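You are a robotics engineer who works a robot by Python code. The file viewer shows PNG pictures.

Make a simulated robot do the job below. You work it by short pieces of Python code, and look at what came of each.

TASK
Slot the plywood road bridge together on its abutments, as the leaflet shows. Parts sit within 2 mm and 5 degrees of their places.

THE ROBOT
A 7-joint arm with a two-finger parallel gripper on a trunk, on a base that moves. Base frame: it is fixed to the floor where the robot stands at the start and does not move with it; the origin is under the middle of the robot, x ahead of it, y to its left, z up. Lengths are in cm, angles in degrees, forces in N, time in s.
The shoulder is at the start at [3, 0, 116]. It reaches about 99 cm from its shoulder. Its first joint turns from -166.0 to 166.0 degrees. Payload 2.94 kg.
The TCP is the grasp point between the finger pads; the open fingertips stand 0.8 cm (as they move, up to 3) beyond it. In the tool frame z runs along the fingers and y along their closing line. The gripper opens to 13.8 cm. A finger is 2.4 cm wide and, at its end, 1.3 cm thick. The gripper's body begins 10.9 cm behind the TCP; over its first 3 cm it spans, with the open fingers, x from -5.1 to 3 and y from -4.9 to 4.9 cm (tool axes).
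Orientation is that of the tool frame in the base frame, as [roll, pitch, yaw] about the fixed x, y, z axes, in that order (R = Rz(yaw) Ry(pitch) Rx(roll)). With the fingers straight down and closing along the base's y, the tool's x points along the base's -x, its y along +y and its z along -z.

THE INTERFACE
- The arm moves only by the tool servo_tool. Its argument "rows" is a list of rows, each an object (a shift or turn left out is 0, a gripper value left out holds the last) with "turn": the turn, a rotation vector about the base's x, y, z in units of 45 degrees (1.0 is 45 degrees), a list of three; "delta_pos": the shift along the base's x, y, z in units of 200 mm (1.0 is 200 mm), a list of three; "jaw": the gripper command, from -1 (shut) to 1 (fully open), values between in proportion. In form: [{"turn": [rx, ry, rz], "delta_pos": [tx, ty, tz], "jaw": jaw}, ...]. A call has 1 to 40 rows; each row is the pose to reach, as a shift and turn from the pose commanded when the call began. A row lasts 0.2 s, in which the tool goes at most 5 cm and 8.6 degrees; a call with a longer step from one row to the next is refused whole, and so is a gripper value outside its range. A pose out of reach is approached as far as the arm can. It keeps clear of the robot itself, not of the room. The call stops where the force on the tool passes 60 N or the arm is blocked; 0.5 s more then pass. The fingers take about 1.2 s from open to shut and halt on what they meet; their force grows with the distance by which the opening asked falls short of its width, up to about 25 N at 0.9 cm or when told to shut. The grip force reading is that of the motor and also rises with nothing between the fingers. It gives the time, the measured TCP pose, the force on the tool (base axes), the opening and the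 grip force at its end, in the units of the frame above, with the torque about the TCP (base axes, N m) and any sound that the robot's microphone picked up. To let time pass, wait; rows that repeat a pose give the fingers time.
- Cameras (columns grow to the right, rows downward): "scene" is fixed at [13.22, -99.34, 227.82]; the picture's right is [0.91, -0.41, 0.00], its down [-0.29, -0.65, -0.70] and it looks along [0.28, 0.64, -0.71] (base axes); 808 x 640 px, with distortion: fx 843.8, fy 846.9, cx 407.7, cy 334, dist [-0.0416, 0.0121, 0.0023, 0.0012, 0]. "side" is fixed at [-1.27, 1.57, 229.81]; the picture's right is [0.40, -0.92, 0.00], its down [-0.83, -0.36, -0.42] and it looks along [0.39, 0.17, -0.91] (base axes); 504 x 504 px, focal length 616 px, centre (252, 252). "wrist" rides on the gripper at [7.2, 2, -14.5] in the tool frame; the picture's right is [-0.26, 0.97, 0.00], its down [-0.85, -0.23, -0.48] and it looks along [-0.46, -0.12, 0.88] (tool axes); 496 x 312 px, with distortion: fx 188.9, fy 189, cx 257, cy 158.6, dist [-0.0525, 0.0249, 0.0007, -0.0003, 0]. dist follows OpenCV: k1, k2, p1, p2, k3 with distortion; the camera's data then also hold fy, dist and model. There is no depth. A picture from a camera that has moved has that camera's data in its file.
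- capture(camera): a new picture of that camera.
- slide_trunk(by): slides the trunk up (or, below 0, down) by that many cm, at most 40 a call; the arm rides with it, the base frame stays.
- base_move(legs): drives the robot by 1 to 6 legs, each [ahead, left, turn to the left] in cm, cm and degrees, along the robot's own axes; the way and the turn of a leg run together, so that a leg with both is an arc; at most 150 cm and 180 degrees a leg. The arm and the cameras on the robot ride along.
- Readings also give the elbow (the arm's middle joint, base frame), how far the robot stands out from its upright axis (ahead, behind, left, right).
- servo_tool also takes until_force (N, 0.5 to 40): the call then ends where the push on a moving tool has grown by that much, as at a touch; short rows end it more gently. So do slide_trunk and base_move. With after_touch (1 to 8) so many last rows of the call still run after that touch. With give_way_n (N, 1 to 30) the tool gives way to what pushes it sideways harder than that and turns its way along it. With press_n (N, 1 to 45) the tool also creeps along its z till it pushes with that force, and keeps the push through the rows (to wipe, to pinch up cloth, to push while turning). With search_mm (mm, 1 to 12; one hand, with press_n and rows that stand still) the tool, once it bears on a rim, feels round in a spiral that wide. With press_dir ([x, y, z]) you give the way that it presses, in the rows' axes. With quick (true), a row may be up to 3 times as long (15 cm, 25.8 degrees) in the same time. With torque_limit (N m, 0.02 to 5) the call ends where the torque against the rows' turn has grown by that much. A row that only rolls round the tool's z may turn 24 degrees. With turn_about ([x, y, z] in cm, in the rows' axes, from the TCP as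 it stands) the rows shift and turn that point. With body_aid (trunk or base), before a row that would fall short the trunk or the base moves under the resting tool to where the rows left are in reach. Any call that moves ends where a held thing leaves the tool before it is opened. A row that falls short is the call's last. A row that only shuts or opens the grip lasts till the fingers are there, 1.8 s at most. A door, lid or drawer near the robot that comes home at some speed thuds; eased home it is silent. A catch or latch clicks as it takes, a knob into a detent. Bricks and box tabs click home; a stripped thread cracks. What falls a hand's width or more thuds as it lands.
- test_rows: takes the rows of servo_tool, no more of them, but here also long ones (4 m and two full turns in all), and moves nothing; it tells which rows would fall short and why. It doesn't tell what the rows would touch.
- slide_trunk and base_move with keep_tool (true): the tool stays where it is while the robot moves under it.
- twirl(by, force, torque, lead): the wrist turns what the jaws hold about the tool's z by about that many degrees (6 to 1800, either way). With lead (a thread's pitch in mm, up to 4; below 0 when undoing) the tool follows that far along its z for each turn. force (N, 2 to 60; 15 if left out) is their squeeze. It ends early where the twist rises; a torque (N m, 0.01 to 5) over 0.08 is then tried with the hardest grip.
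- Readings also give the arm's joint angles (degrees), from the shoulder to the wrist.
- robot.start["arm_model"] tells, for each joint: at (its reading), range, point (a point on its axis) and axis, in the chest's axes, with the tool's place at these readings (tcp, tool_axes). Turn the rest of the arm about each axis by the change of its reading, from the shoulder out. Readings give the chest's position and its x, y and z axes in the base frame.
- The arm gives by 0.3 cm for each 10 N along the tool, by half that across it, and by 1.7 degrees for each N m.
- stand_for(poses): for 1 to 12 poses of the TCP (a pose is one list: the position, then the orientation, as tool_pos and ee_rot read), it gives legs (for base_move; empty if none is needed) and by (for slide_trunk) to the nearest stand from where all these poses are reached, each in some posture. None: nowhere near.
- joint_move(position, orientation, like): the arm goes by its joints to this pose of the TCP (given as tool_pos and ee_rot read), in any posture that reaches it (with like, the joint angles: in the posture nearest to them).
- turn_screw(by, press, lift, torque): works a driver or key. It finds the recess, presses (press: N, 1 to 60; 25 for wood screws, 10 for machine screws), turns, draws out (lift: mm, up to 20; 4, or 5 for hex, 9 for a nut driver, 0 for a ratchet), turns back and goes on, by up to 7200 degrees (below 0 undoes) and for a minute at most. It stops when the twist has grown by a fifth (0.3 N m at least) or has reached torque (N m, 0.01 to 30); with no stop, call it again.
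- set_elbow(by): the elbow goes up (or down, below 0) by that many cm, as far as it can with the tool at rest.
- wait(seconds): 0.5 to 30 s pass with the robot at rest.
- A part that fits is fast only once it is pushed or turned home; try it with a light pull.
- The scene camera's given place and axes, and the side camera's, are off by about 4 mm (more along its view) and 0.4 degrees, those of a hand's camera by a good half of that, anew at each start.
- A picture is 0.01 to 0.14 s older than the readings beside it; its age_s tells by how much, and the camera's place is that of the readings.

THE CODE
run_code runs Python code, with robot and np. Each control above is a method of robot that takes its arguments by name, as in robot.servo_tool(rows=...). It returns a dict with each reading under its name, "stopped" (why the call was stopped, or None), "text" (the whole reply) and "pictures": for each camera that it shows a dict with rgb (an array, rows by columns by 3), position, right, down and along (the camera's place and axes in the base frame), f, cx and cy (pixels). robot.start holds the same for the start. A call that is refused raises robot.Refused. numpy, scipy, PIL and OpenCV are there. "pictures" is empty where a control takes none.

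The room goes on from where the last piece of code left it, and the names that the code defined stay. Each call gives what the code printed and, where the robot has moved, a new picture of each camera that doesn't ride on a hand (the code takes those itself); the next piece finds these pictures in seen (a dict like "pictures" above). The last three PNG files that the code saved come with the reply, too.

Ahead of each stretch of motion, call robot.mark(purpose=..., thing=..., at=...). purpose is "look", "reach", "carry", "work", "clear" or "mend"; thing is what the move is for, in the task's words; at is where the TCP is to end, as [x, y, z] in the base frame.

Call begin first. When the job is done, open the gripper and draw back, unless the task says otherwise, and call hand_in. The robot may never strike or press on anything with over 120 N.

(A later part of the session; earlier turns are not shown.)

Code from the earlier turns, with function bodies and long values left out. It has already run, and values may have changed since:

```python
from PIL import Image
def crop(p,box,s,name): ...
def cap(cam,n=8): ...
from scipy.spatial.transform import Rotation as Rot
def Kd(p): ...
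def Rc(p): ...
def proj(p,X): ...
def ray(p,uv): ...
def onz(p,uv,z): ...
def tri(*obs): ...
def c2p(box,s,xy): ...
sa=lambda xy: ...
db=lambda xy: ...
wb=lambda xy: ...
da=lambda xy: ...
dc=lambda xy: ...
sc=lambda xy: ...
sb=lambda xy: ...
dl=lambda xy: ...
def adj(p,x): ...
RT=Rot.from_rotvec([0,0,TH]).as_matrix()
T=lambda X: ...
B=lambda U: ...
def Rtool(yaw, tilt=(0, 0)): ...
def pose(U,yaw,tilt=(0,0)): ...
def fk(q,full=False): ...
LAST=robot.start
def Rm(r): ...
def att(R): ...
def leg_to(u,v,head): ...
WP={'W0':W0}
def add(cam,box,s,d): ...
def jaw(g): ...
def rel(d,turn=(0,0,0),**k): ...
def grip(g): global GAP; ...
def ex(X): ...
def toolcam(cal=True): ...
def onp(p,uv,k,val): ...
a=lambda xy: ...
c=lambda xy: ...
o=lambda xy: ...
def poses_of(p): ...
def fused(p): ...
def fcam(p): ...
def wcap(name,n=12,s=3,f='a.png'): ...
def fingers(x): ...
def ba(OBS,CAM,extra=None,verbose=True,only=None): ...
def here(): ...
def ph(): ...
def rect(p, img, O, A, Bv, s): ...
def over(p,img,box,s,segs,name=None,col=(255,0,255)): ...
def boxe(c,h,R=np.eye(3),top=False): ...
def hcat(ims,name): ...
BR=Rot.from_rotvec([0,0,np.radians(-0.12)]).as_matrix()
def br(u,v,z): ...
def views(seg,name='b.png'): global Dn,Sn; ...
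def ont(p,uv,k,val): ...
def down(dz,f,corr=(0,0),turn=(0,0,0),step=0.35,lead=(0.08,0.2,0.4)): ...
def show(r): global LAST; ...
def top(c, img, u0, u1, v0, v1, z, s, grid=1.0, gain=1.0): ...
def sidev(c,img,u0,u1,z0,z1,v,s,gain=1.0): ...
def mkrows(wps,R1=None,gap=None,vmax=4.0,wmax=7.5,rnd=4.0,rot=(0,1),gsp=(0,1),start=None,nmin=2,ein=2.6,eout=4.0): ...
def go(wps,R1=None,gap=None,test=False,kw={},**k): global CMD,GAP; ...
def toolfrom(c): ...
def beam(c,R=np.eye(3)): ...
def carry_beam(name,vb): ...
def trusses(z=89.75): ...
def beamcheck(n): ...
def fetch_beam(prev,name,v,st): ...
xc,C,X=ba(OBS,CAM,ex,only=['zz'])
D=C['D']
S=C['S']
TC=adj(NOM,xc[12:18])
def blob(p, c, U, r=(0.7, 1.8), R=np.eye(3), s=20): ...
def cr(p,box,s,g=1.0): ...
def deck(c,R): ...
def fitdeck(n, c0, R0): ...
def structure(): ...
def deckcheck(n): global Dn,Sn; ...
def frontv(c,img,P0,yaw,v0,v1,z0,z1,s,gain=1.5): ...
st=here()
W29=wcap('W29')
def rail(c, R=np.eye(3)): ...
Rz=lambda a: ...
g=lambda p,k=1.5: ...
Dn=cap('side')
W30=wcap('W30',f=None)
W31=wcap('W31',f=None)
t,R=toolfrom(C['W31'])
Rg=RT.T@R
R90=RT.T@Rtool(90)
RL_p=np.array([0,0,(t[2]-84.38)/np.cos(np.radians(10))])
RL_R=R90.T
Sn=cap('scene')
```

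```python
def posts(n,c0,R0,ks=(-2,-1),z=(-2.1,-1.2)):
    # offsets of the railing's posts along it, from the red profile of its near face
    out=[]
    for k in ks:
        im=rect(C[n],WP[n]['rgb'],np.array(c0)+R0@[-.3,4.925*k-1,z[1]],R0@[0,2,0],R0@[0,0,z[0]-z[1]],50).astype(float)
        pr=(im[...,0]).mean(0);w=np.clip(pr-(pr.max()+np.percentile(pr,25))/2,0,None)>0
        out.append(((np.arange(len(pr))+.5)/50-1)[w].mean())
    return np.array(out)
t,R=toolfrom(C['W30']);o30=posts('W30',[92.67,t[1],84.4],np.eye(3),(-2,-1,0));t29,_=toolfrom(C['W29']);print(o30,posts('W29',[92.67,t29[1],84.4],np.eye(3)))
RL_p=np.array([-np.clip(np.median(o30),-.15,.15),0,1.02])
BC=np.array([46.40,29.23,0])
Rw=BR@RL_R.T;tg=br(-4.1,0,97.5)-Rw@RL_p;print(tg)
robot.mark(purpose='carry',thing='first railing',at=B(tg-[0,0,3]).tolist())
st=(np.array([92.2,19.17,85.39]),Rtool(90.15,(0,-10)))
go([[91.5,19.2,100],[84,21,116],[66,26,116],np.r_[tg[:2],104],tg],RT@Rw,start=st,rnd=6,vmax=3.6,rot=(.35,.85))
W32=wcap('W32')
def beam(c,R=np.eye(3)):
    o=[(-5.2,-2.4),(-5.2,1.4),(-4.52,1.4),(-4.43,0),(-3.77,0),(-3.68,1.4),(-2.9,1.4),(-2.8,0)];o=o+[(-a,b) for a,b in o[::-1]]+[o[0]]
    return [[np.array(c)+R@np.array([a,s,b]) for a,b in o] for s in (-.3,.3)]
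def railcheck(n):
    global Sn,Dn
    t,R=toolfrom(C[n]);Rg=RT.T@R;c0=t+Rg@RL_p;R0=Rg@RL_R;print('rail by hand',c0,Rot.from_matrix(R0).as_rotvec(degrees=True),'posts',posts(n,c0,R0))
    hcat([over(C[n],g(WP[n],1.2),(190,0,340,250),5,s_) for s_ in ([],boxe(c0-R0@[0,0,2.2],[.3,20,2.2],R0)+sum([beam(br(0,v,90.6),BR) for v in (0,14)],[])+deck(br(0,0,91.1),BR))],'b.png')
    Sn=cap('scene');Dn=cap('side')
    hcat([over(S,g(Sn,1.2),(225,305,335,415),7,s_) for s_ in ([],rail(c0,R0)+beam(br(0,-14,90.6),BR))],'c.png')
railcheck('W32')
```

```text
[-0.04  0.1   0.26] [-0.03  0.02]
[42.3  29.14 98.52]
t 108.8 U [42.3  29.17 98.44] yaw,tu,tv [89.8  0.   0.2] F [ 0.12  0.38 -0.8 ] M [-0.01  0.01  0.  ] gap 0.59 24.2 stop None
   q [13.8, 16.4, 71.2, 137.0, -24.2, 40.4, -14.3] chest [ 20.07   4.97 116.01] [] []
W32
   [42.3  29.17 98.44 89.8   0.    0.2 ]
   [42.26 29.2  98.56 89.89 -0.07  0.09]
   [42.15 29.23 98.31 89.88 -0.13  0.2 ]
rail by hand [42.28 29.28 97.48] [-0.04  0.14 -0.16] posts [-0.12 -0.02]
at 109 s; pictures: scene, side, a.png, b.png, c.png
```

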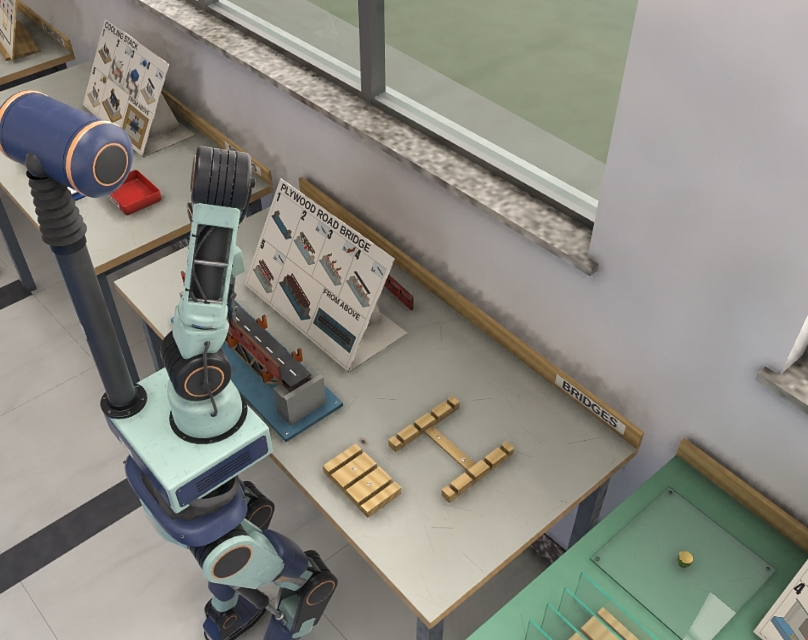

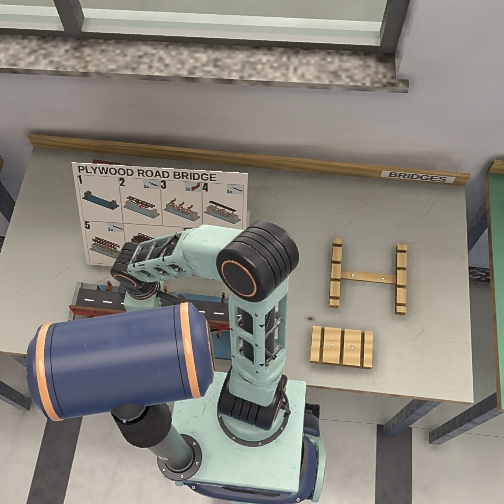

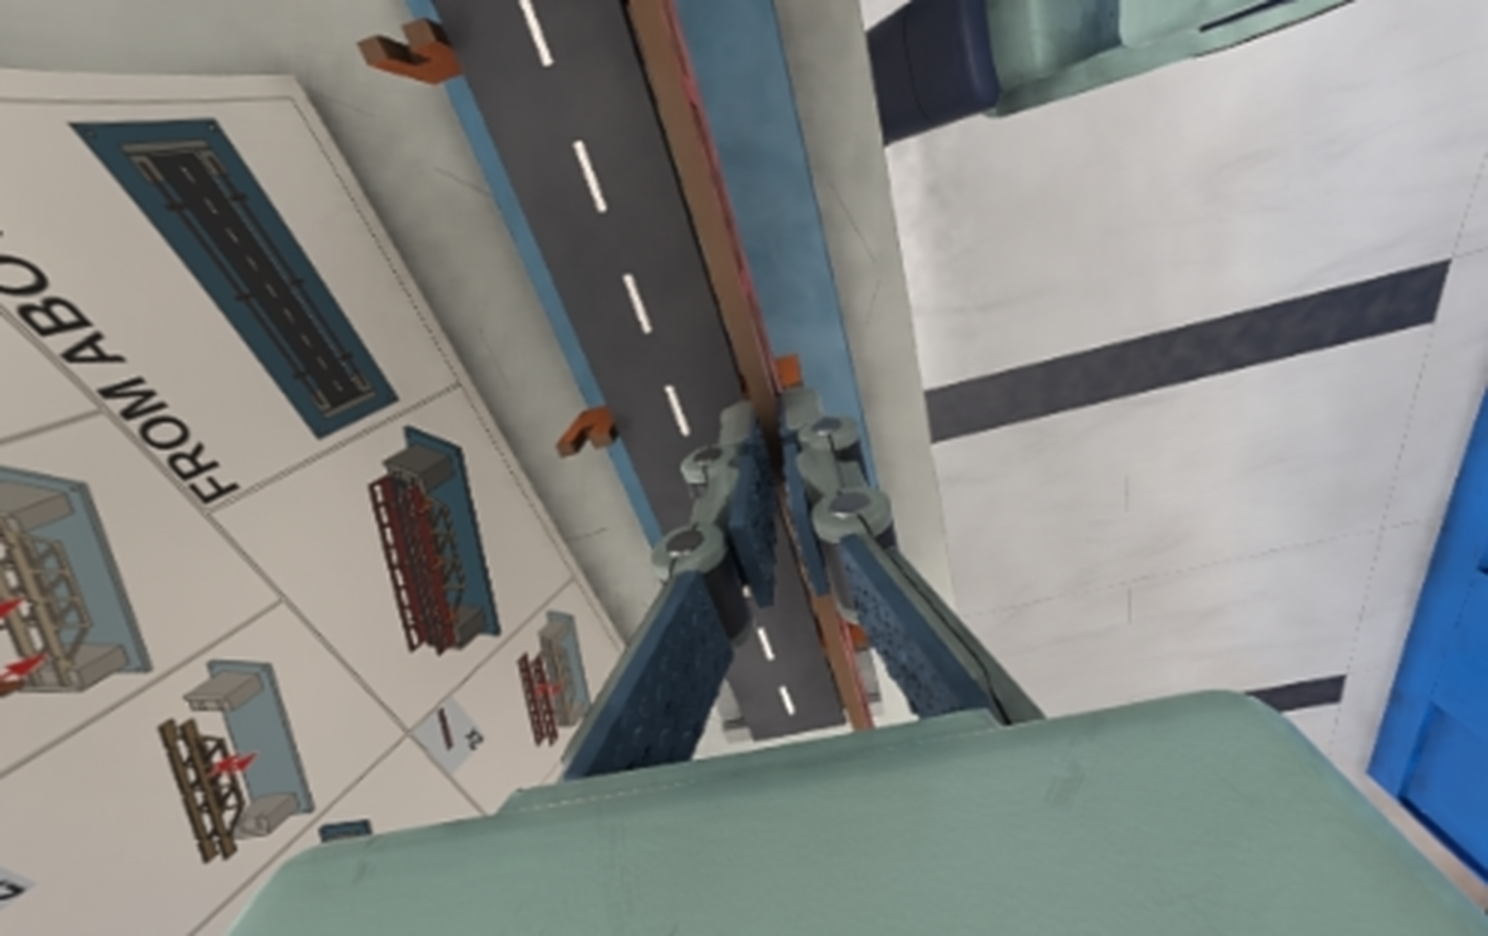

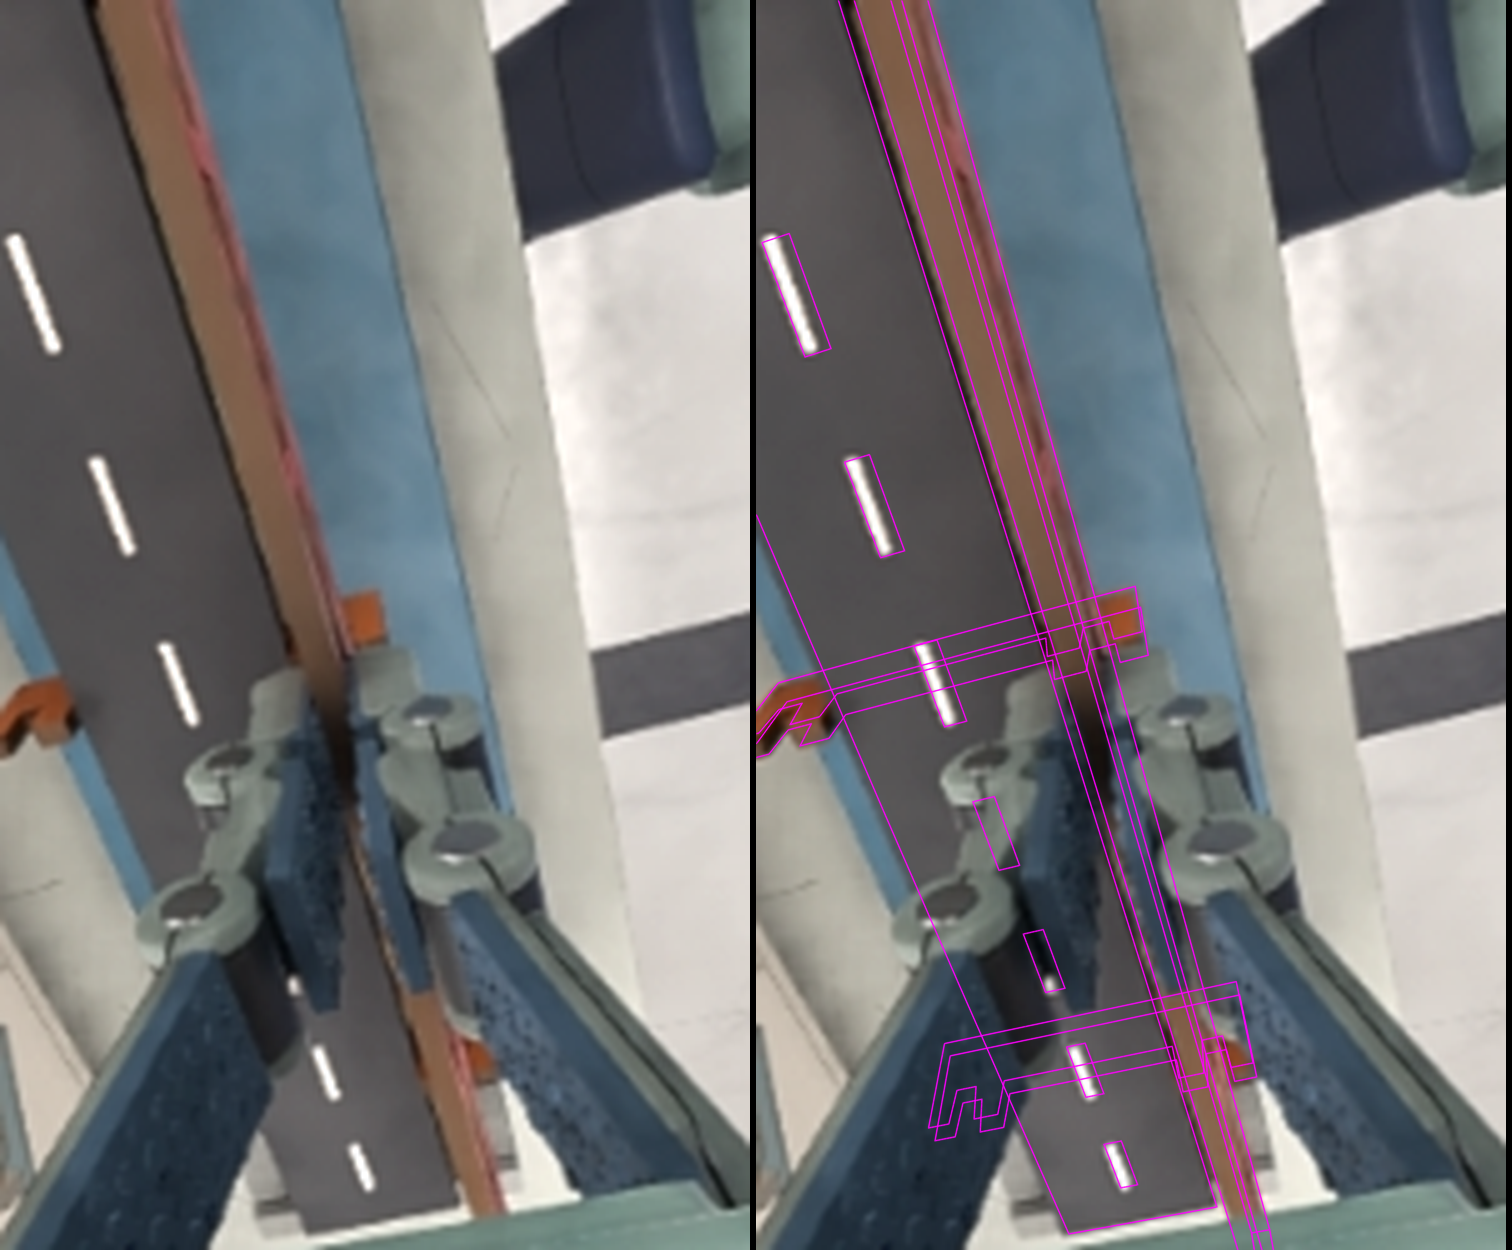

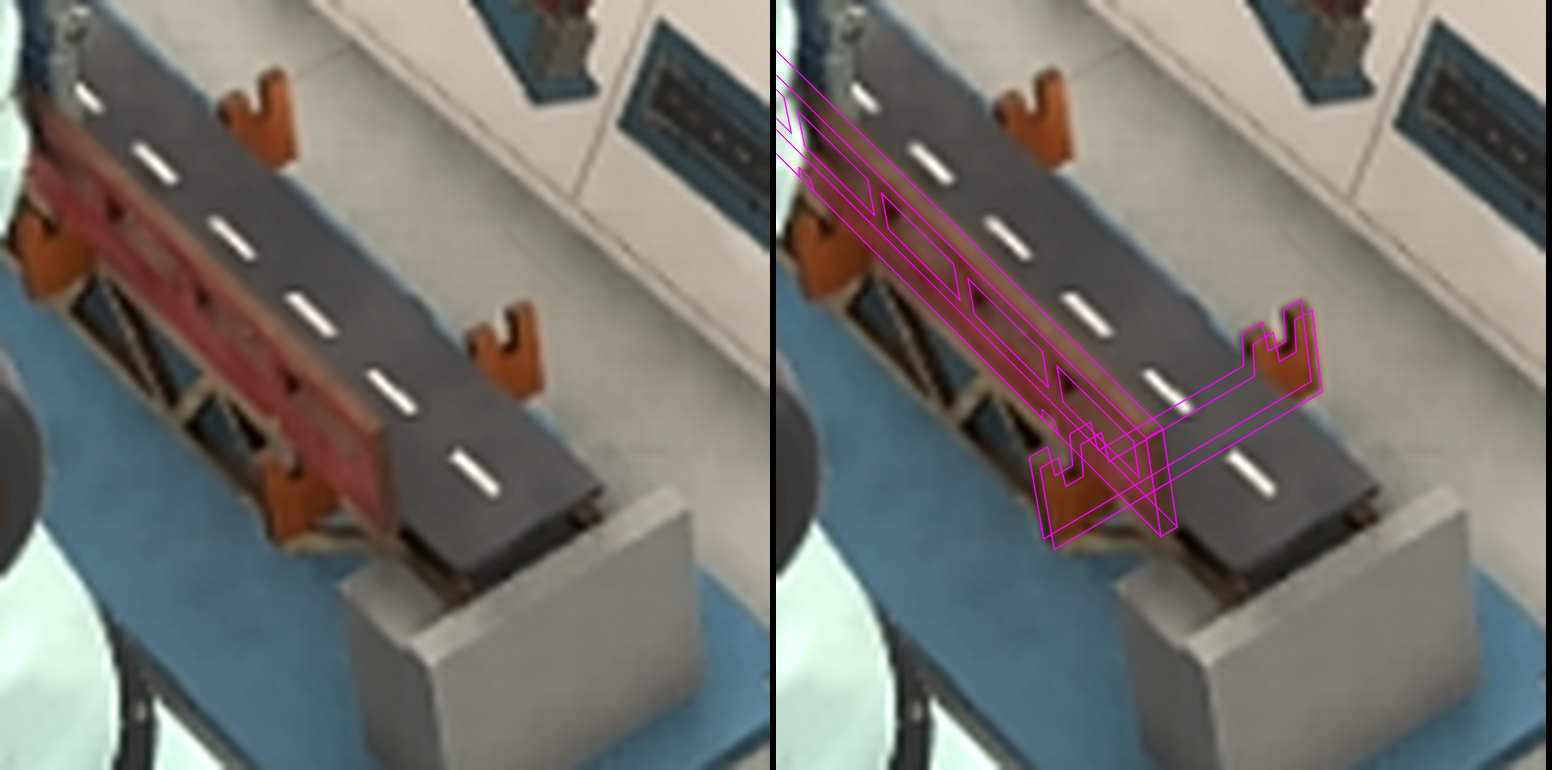

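```python
KS=[-2,-1,0,4];x=fitdeck('W32',br(0,0,91.1),BR)
down(3.5,7,(0.08,0.0),(0,0,0.03),lead=(0.2,),step=0.3)
t,R=ph();W33=wcap('W33');railcheck('W33')
```

```text
deck [46.48 29.17 91.25] d [ 0.08 -0.06  0.15  0.07  0.03] res [ 0.01  0.05  0.01  0.02 -0.02 -0.1  -0.01 -0.01]
t 111.8 U [42.23 29.21 95.52] yaw,tu,tv [89.9 -0.2  0. ] F [-0.5  -0.26  2.2 ] M [-0.    0.03  0.  ] gap 0.59 24.1 stop stopped in row 12: the force on the tool changed by as much as was asked; the commanded pose now lies on the row's line, as far along as the tool got
   q [5.1, 20.6, 62.5, 138.3, -31.8, 36.3, -7.5] chest [ 20.05   4.95 116.01] [] []
here [42.24 29.24 95.5 ] [89.91 -0.12  0.04]
W33
   [42.23 29.21 95.52 89.9  -0.2   0.  ]
   [42.3  29.27 95.55 89.96 -0.08  0.06]
   [42.2  29.25 95.43 89.88 -0.07  0.06]
rail by hand [42.26 29.34 94.51] [-0.14  0.03 -0.07] posts [-0.09 -0.01]
at 112 s; pictures: scene, side, a.png, b.png, c.png
```

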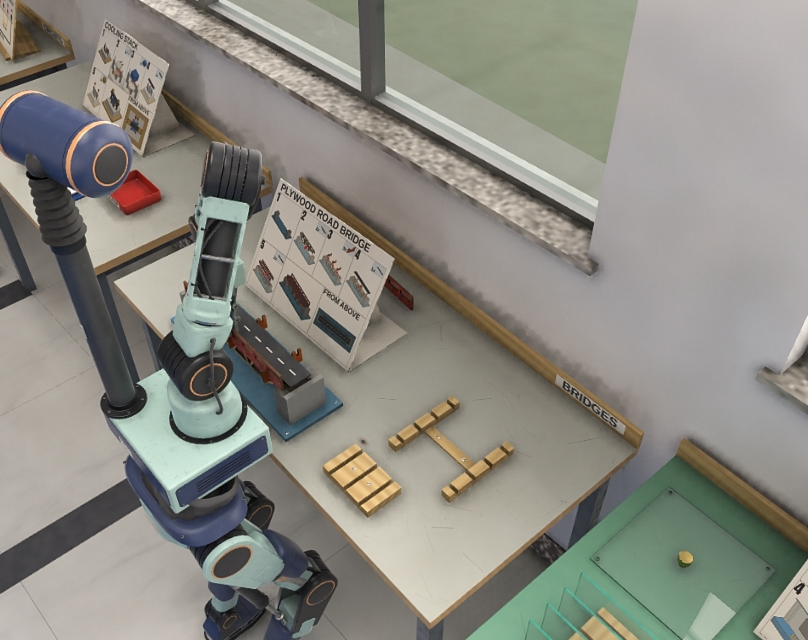

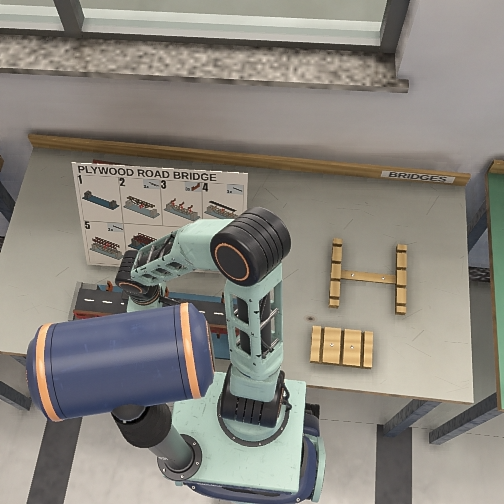

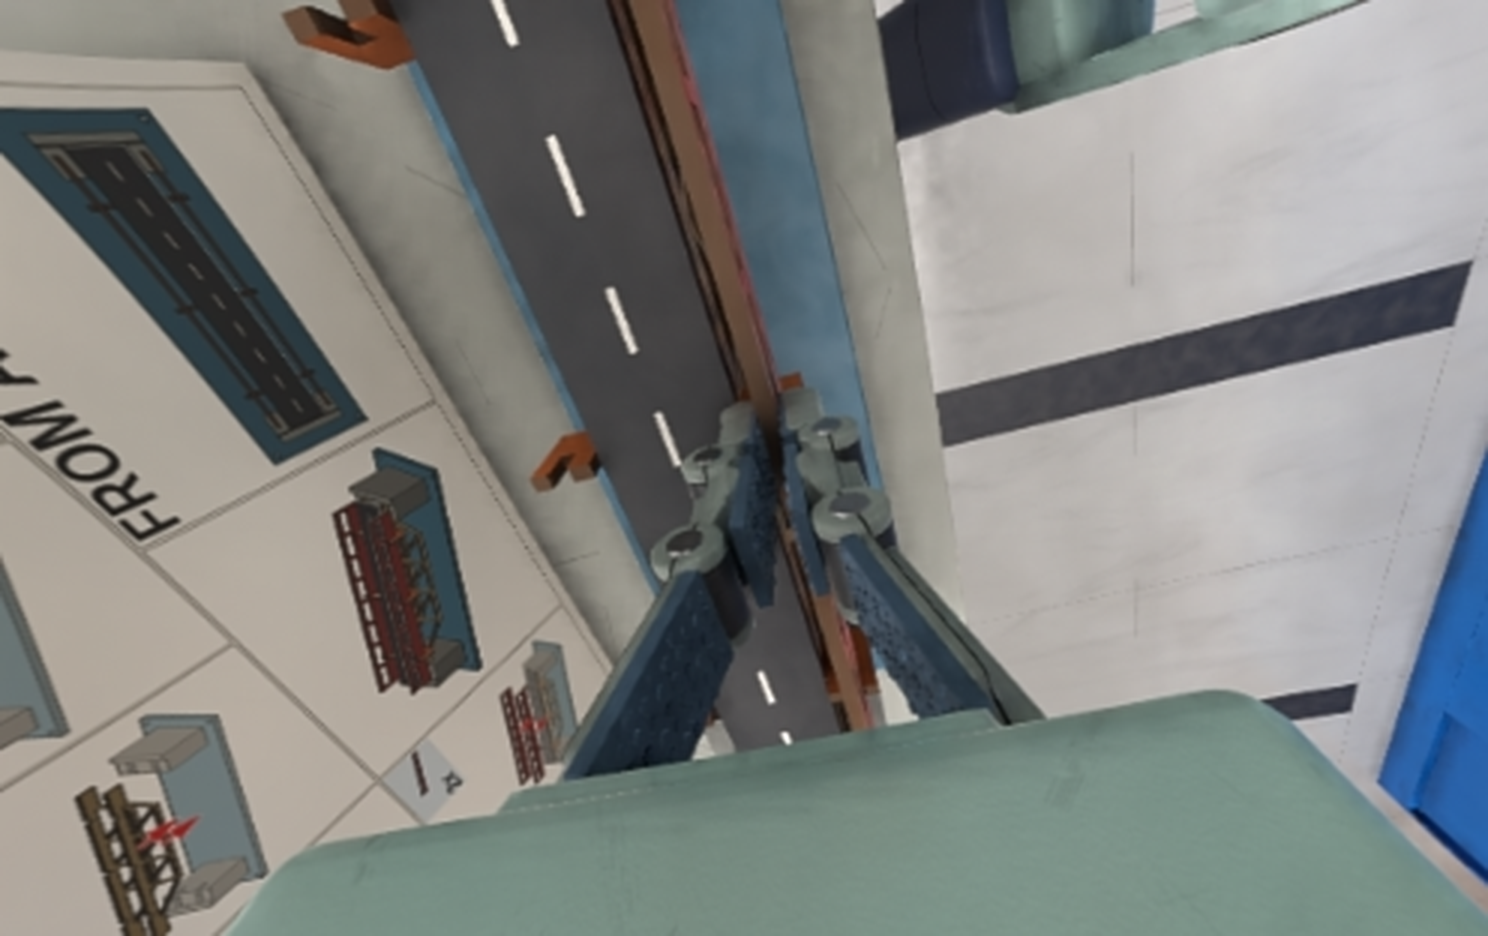

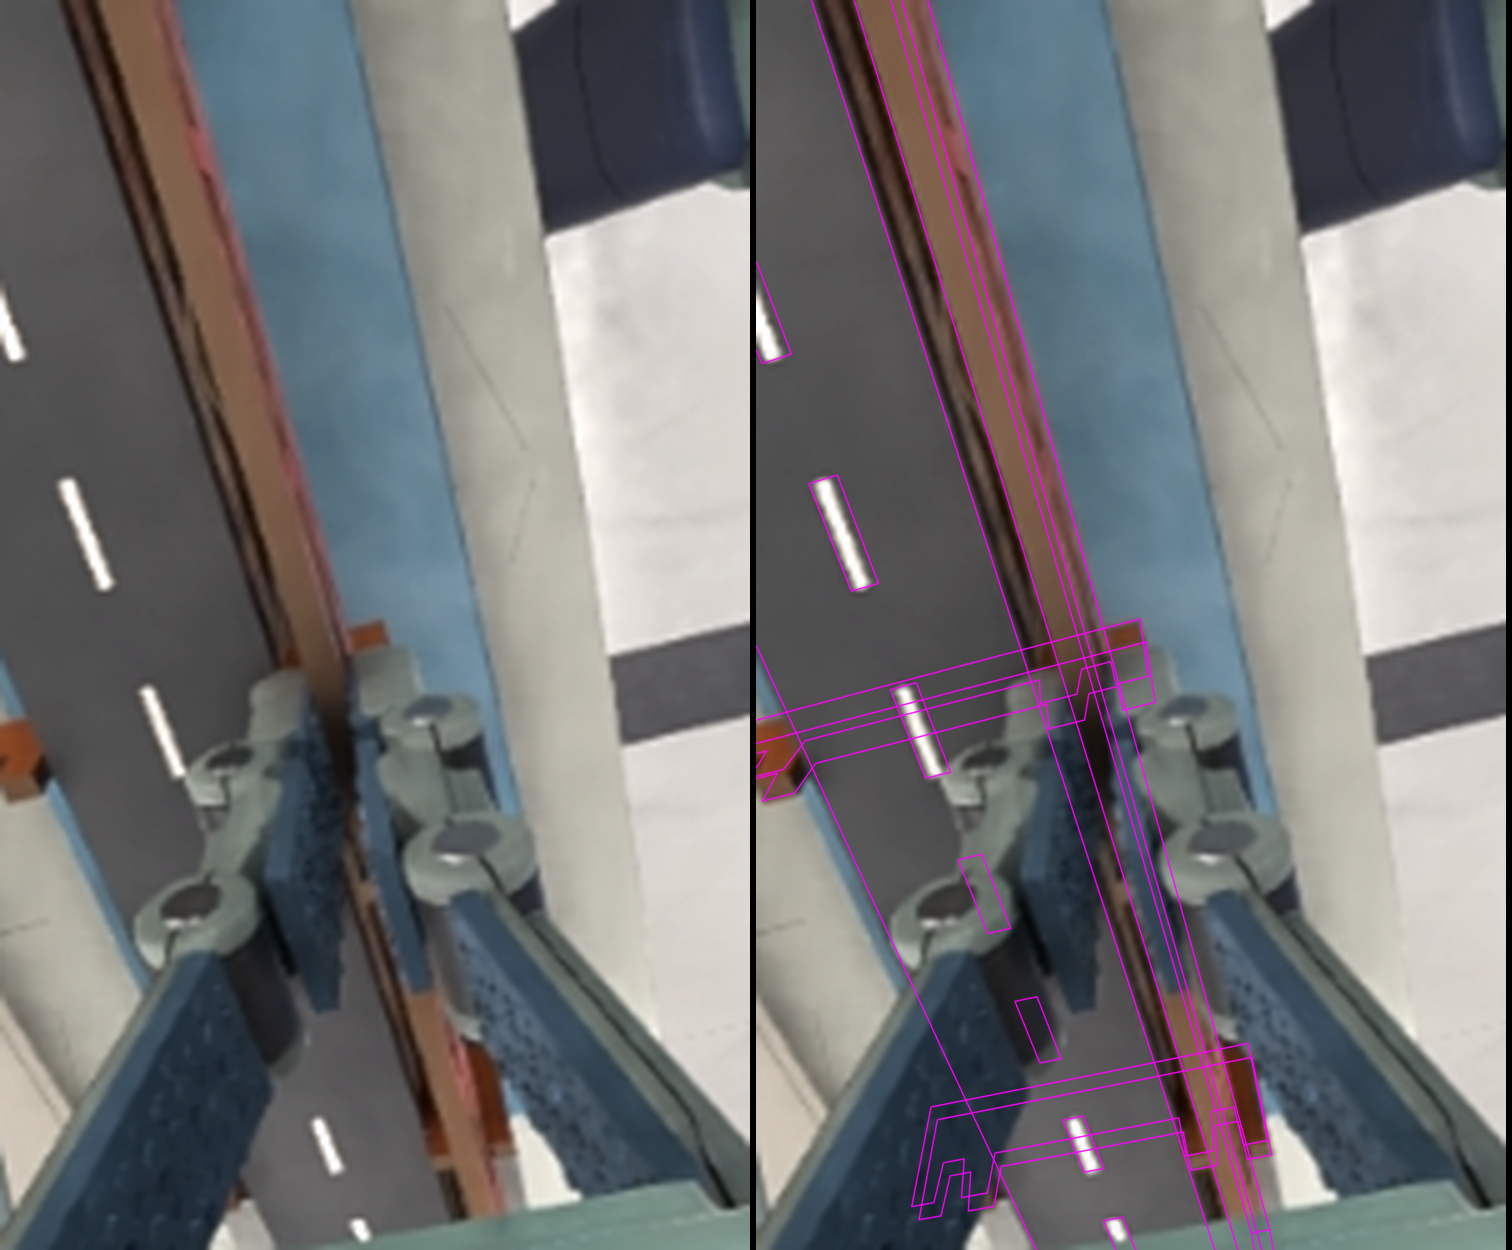

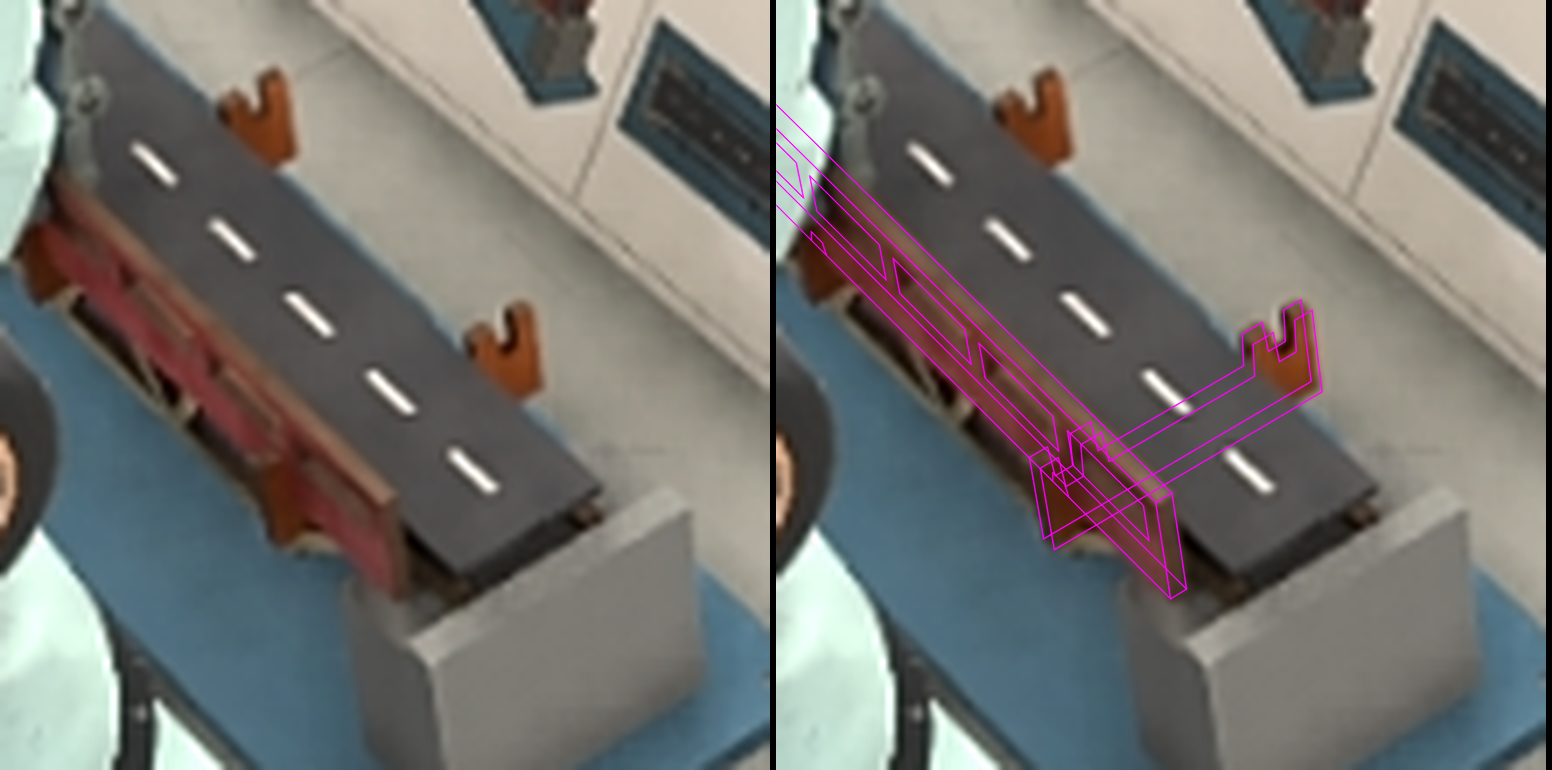

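```python
robot.mark(purpose='clear',thing='first railing',at=B([42.26,29.24,102]).tolist())
grip(2.6)
W34=wcap('W34',f=None)
robot.mark(purpose='reach',thing='second railing',at=B([88.3,37.55,85.4]).tolist())
st=here()
go([np.r_[st[0][:2],104],[66,25.5,114]],Rtool(88,(0,-2)),start=st,rnd=4,rot=(.3,1))
show(robot.base_move(legs=[leg_to(20,17,0)]))
st=here()
go([[82,37.55,114],[87.7,37.55,101],[88.2,37.55,90.5]],Rtool(86.2,(0,-4)),start=st,rnd=5,rot=(0,.6))
W35=wcap('W35')
over(C['W35'],g(W35,1.8),(170,0,350,250),5,rail([88.4,37.55,84.4],Rz(-3.8)),'b.png')
def armclear(r):
    _,_,pts,_=fk(r['joint angles'],True);A=np.array(r['chest axes']).T;P_=[T(A@p+r['chest position']) for p in pts]
    L=np.linspace(T(X['lfTL']),T(X['lfTR']),80);F=np.linspace(P_[4],P_[5],40)
    return np.linalg.norm(L[:,None]-F[None],axis=2).min(),P_[3],P_[5]
print(armclear(LAST),armclear(W31['read']))
Sn=cap('scene');Dn=cap('side');crop(Sn,(150,130,500,440),4,'c.png')
```

```text
t 112.6 U [42.22 29.2  95.52] yaw,tu,tv [89.9 -0.2  0. ] F [-0.19  0.06 -0.1 ] M [ 0.02 -0.01  0.03] gap 2.59 0.0 stop None
   q [5.1, 20.5, 62.5, 138.3, -31.8, 36.3, -7.5] chest [ 20.04   4.96 116.01] [('mean force', [0.07, -0.33, 0.37])] []
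W34
   [42.22 29.2  95.52 89.9  -0.2   0.  ]
   [42.3  29.26 95.55 89.97 -0.09  0.07]
   [42.23 29.26 95.46 89.87 -0.09 -0.04]
t 115.4 U [ 65.95  25.27 113.89] yaw,tu,tv [88.    0.04 -1.8 ] F [0.72 0.3  0.1 ] M [ 0.01 -0.01  0.02] gap 2.59 0.2 stop None
   q [22.3, 27.0, 64.6, 94.8, -26.4, 73.3, -40.9] chest [ 20.04   4.95 116.03] [] []
t 117.3 U [ 66.2   37.25 113.87] yaw,tu,tv [88.    0.04 -1.8 ] F [ 0.17  0.89 -0.3 ] M [-0.04  0.05 -0.01] gap 2.59 0.1 stop None
   q [22.3, 26.9, 64.6, 94.9, -26.4, 73.2, -40.8] chest [ 20.22  17.01 116.08] [] []
t 120.4 U [88.01 37.58 90.45] yaw,tu,tv [86.09 -0.07 -3.9 ] F [-0.45  0.24 -0.9 ] M [ 0.02 -0.04 -0.03] gap 2.59 0.1 stop None
   q [0.2, 69.6, 45.5, 53.4, -47.4, 68.3, -48.4] chest [ 20.21  17.02 116.08] [] []
W35
   [88.01 37.58 90.45 86.09 -0.07 -3.9 ]
   [88.22 37.65 90.41 86.1   0.14 -3.93]
   [88.25 37.67 90.37 86.13 -0.03 -3.89]
(np.float64(14.320043209200792), array([ 57.79,  19.26, 126.39]), array([ 86.41,  37.68, 117.51])) (np.float64(10.572771530335688), array([ 57.73,   6.44, 126.19]), array([ 87.37,  19.15, 112.16]))
at 120 s; pictures: scene, side, a.png, b.png, c.png
```

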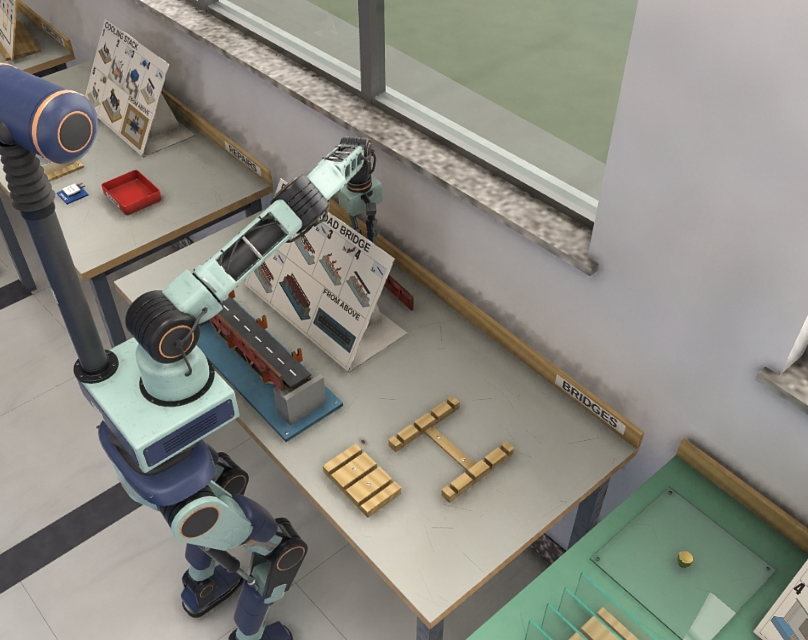

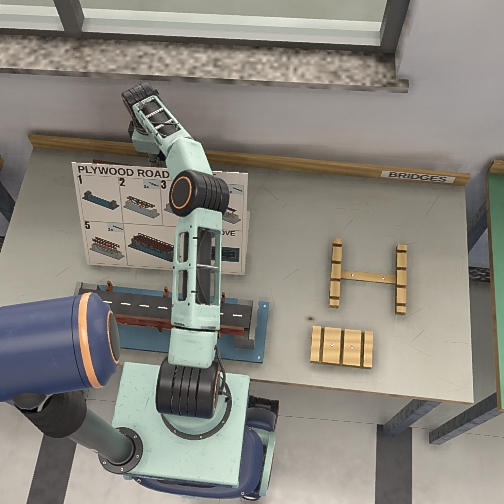

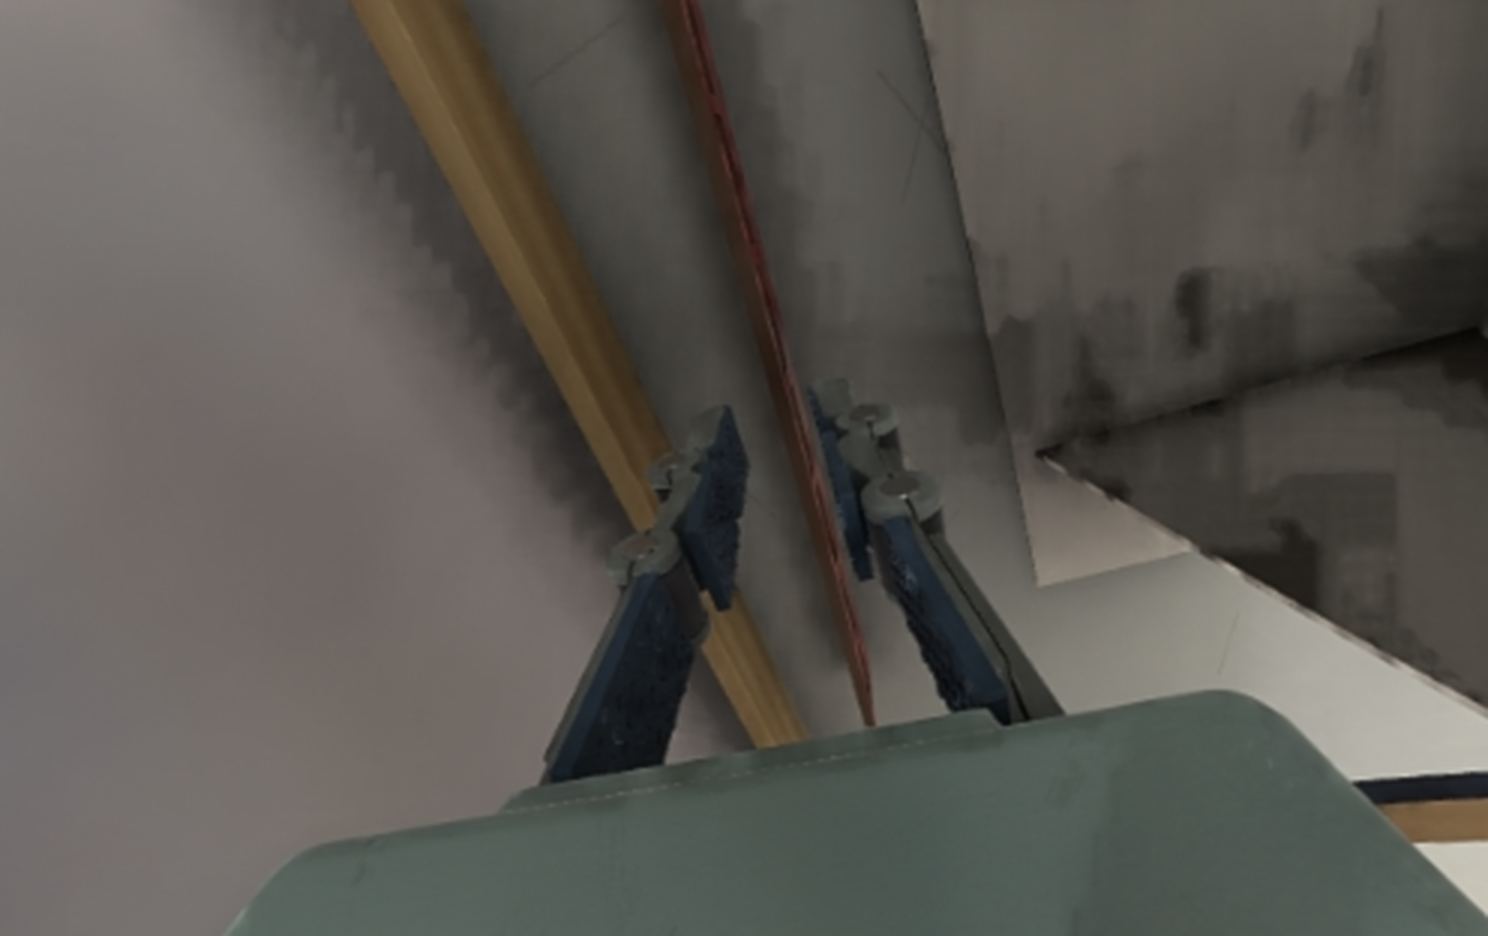

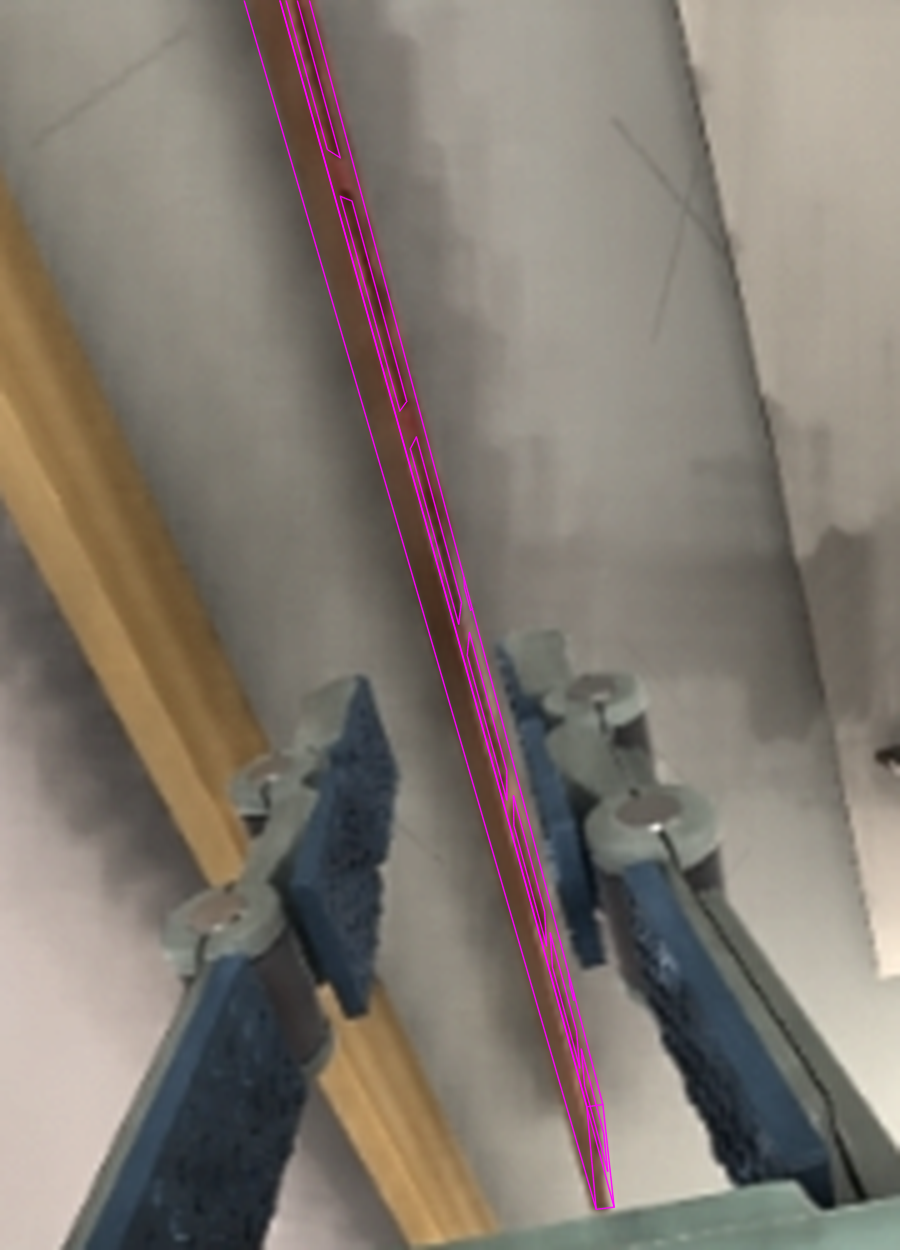

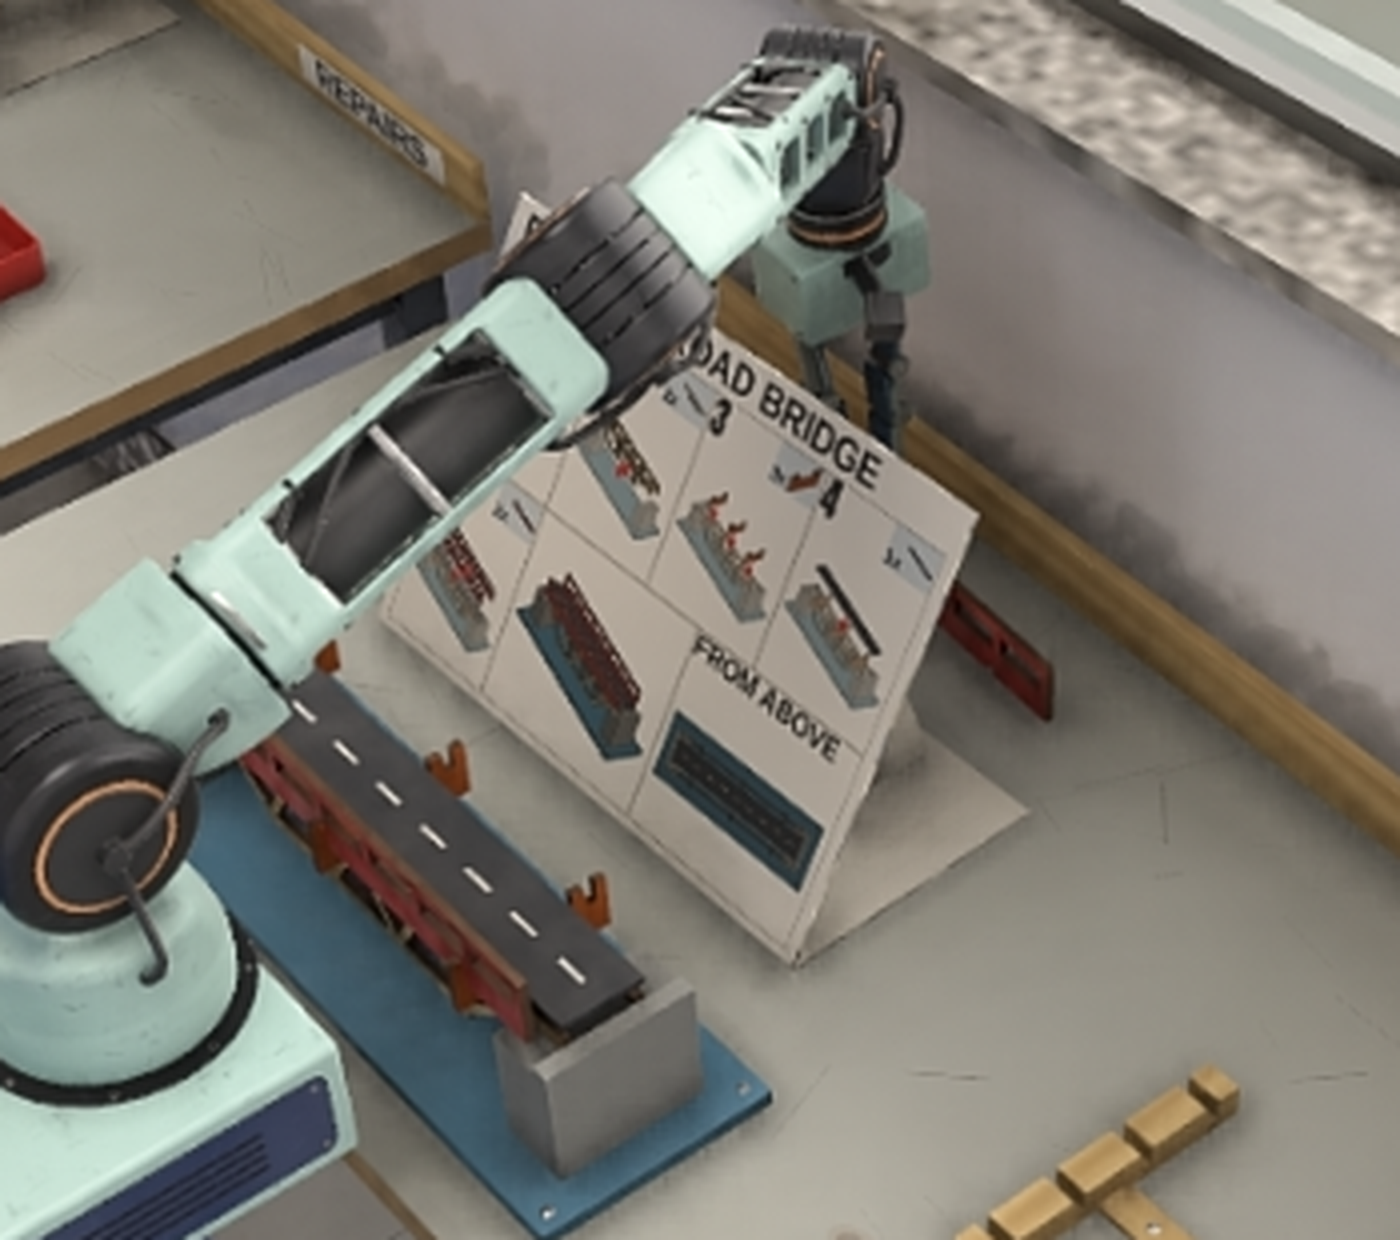

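```python
print(posts('W35',[88.4,37.55,84.4],Rz(-3.8),(-2,-1,0)))
down(5.05,4,(0.06,0.0),(0,0,0),step=0.5,lead=())
t,R=ph()
assert LAST['stopped'] is None and 88.0<t[0]<88.5
grip(0);G=ph();print(armclear(LAST))
assert 0.45<LAST['finger_gap']<0.75
W36=wcap('W36',f=None)
t,R=toolfrom(C['W36']);Rg=RT.T@R
RL_p=np.array([0,0,(G[0][2]-84.4)/np.cos(np.radians(4))]);o=posts('W36',t+Rg@RL_p,Rg@RL_R);print('posts',o)
RL_p[0]=-np.clip(o.mean(),-.3,.3)
Rw=BR@RL_R.T;tg=br(4.1,0,97.5)-Rw@RL_p;print(tg)
robot.mark(purpose='carry',thing='second railing',at=B(tg-[0,0,3]).tolist())
go([[87.7,37.55,101],[82,36.5,116],[66,32.5,116],np.r_[tg[:2],105],tg],RT@Rw,start=G,rnd=5,vmax=3.6,rot=(.35,.85))
W37=wcap('W37');railcheck('W37')
KS=[-2,-1];x=fitdeck('W37',br(0,0,91.1),BR)
```

```text
[-0.02  0.04  0.13]
t 123.0 U [88.16 37.41 85.43] yaw,tu,tv [86.09 -0.07 -3.9 ] F [ 0.08  0.6  -0.2 ] M [-0.02  0.04  0.02] gap 2.59 0.0 stop None
   q [-0.4, 73.5, 43.5, 53.1, -48.2, 64.2, -48.2] chest [ 20.23  17.02 116.09] [] []
here [88.21 37.49 85.47] [86.14  0.02 -3.9 ]
t 123.8 U [88.15 37.41 85.43] yaw,tu,tv [86.09 -0.07 -3.9 ] F [0.4  0.61 0.1 ] M [ 0.03 -0.01  0.05] gap 0.59 24.8 stop None
   q [-0.5, 73.5, 43.5, 53.1, -48.2, 64.2, -48.2] chest [ 20.22  17.03 116.08] [('mean force', [-0.18, -0.07, 0.26])] []
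here [88.19 37.53 85.47] [86.17  0.02 -3.9 ]
(np.float64(10.424396371661157), array([ 58.42,  19.61, 123.93]), array([ 86.43,  37.64, 112.64]))
W36
   [88.15 37.41 85.43 86.09 -0.07 -3.9 ]
   [88.16 37.52 85.48 86.18  0.05 -3.91]
   [88.27 37.68 85.5  86.25  0.08 -3.89]
posts [0.05 0.25]
[50.5  29.07 98.57]
t 129.6 U [50.6  28.99 98.66] yaw,tu,tv [89.8  0.1 -0.1] F [ 0.45 -0.24 -0.2 ] M [-0.03 -0.01 -0.01] gap 0.59 24.2 stop None
   q [1.8, 4.8, 26.5, 138.6, -3.3, 37.1, -62.7] chest [ 20.22  17.03 116.06] [] []
W37
   [50.6  28.99 98.66 89.8   0.1  -0.1 ]
   [50.56 29.03 98.71 89.77  0.1   0.01]
   [50.62 29.19 98.64 89.83  0.16  0.01]
rail by hand [50.58 29.16 97.61] [ 0.1  -0.05 -0.22] posts [-0.07 -0.09]
deck [46.48 29.18 91.06] d [ 0.08 -0.05 -0.04  0.04  0.03] res [-0.01 -0.04  0.01  0.05]
at 130 s; pictures: scene, side, a.png, b.png, c.png
```

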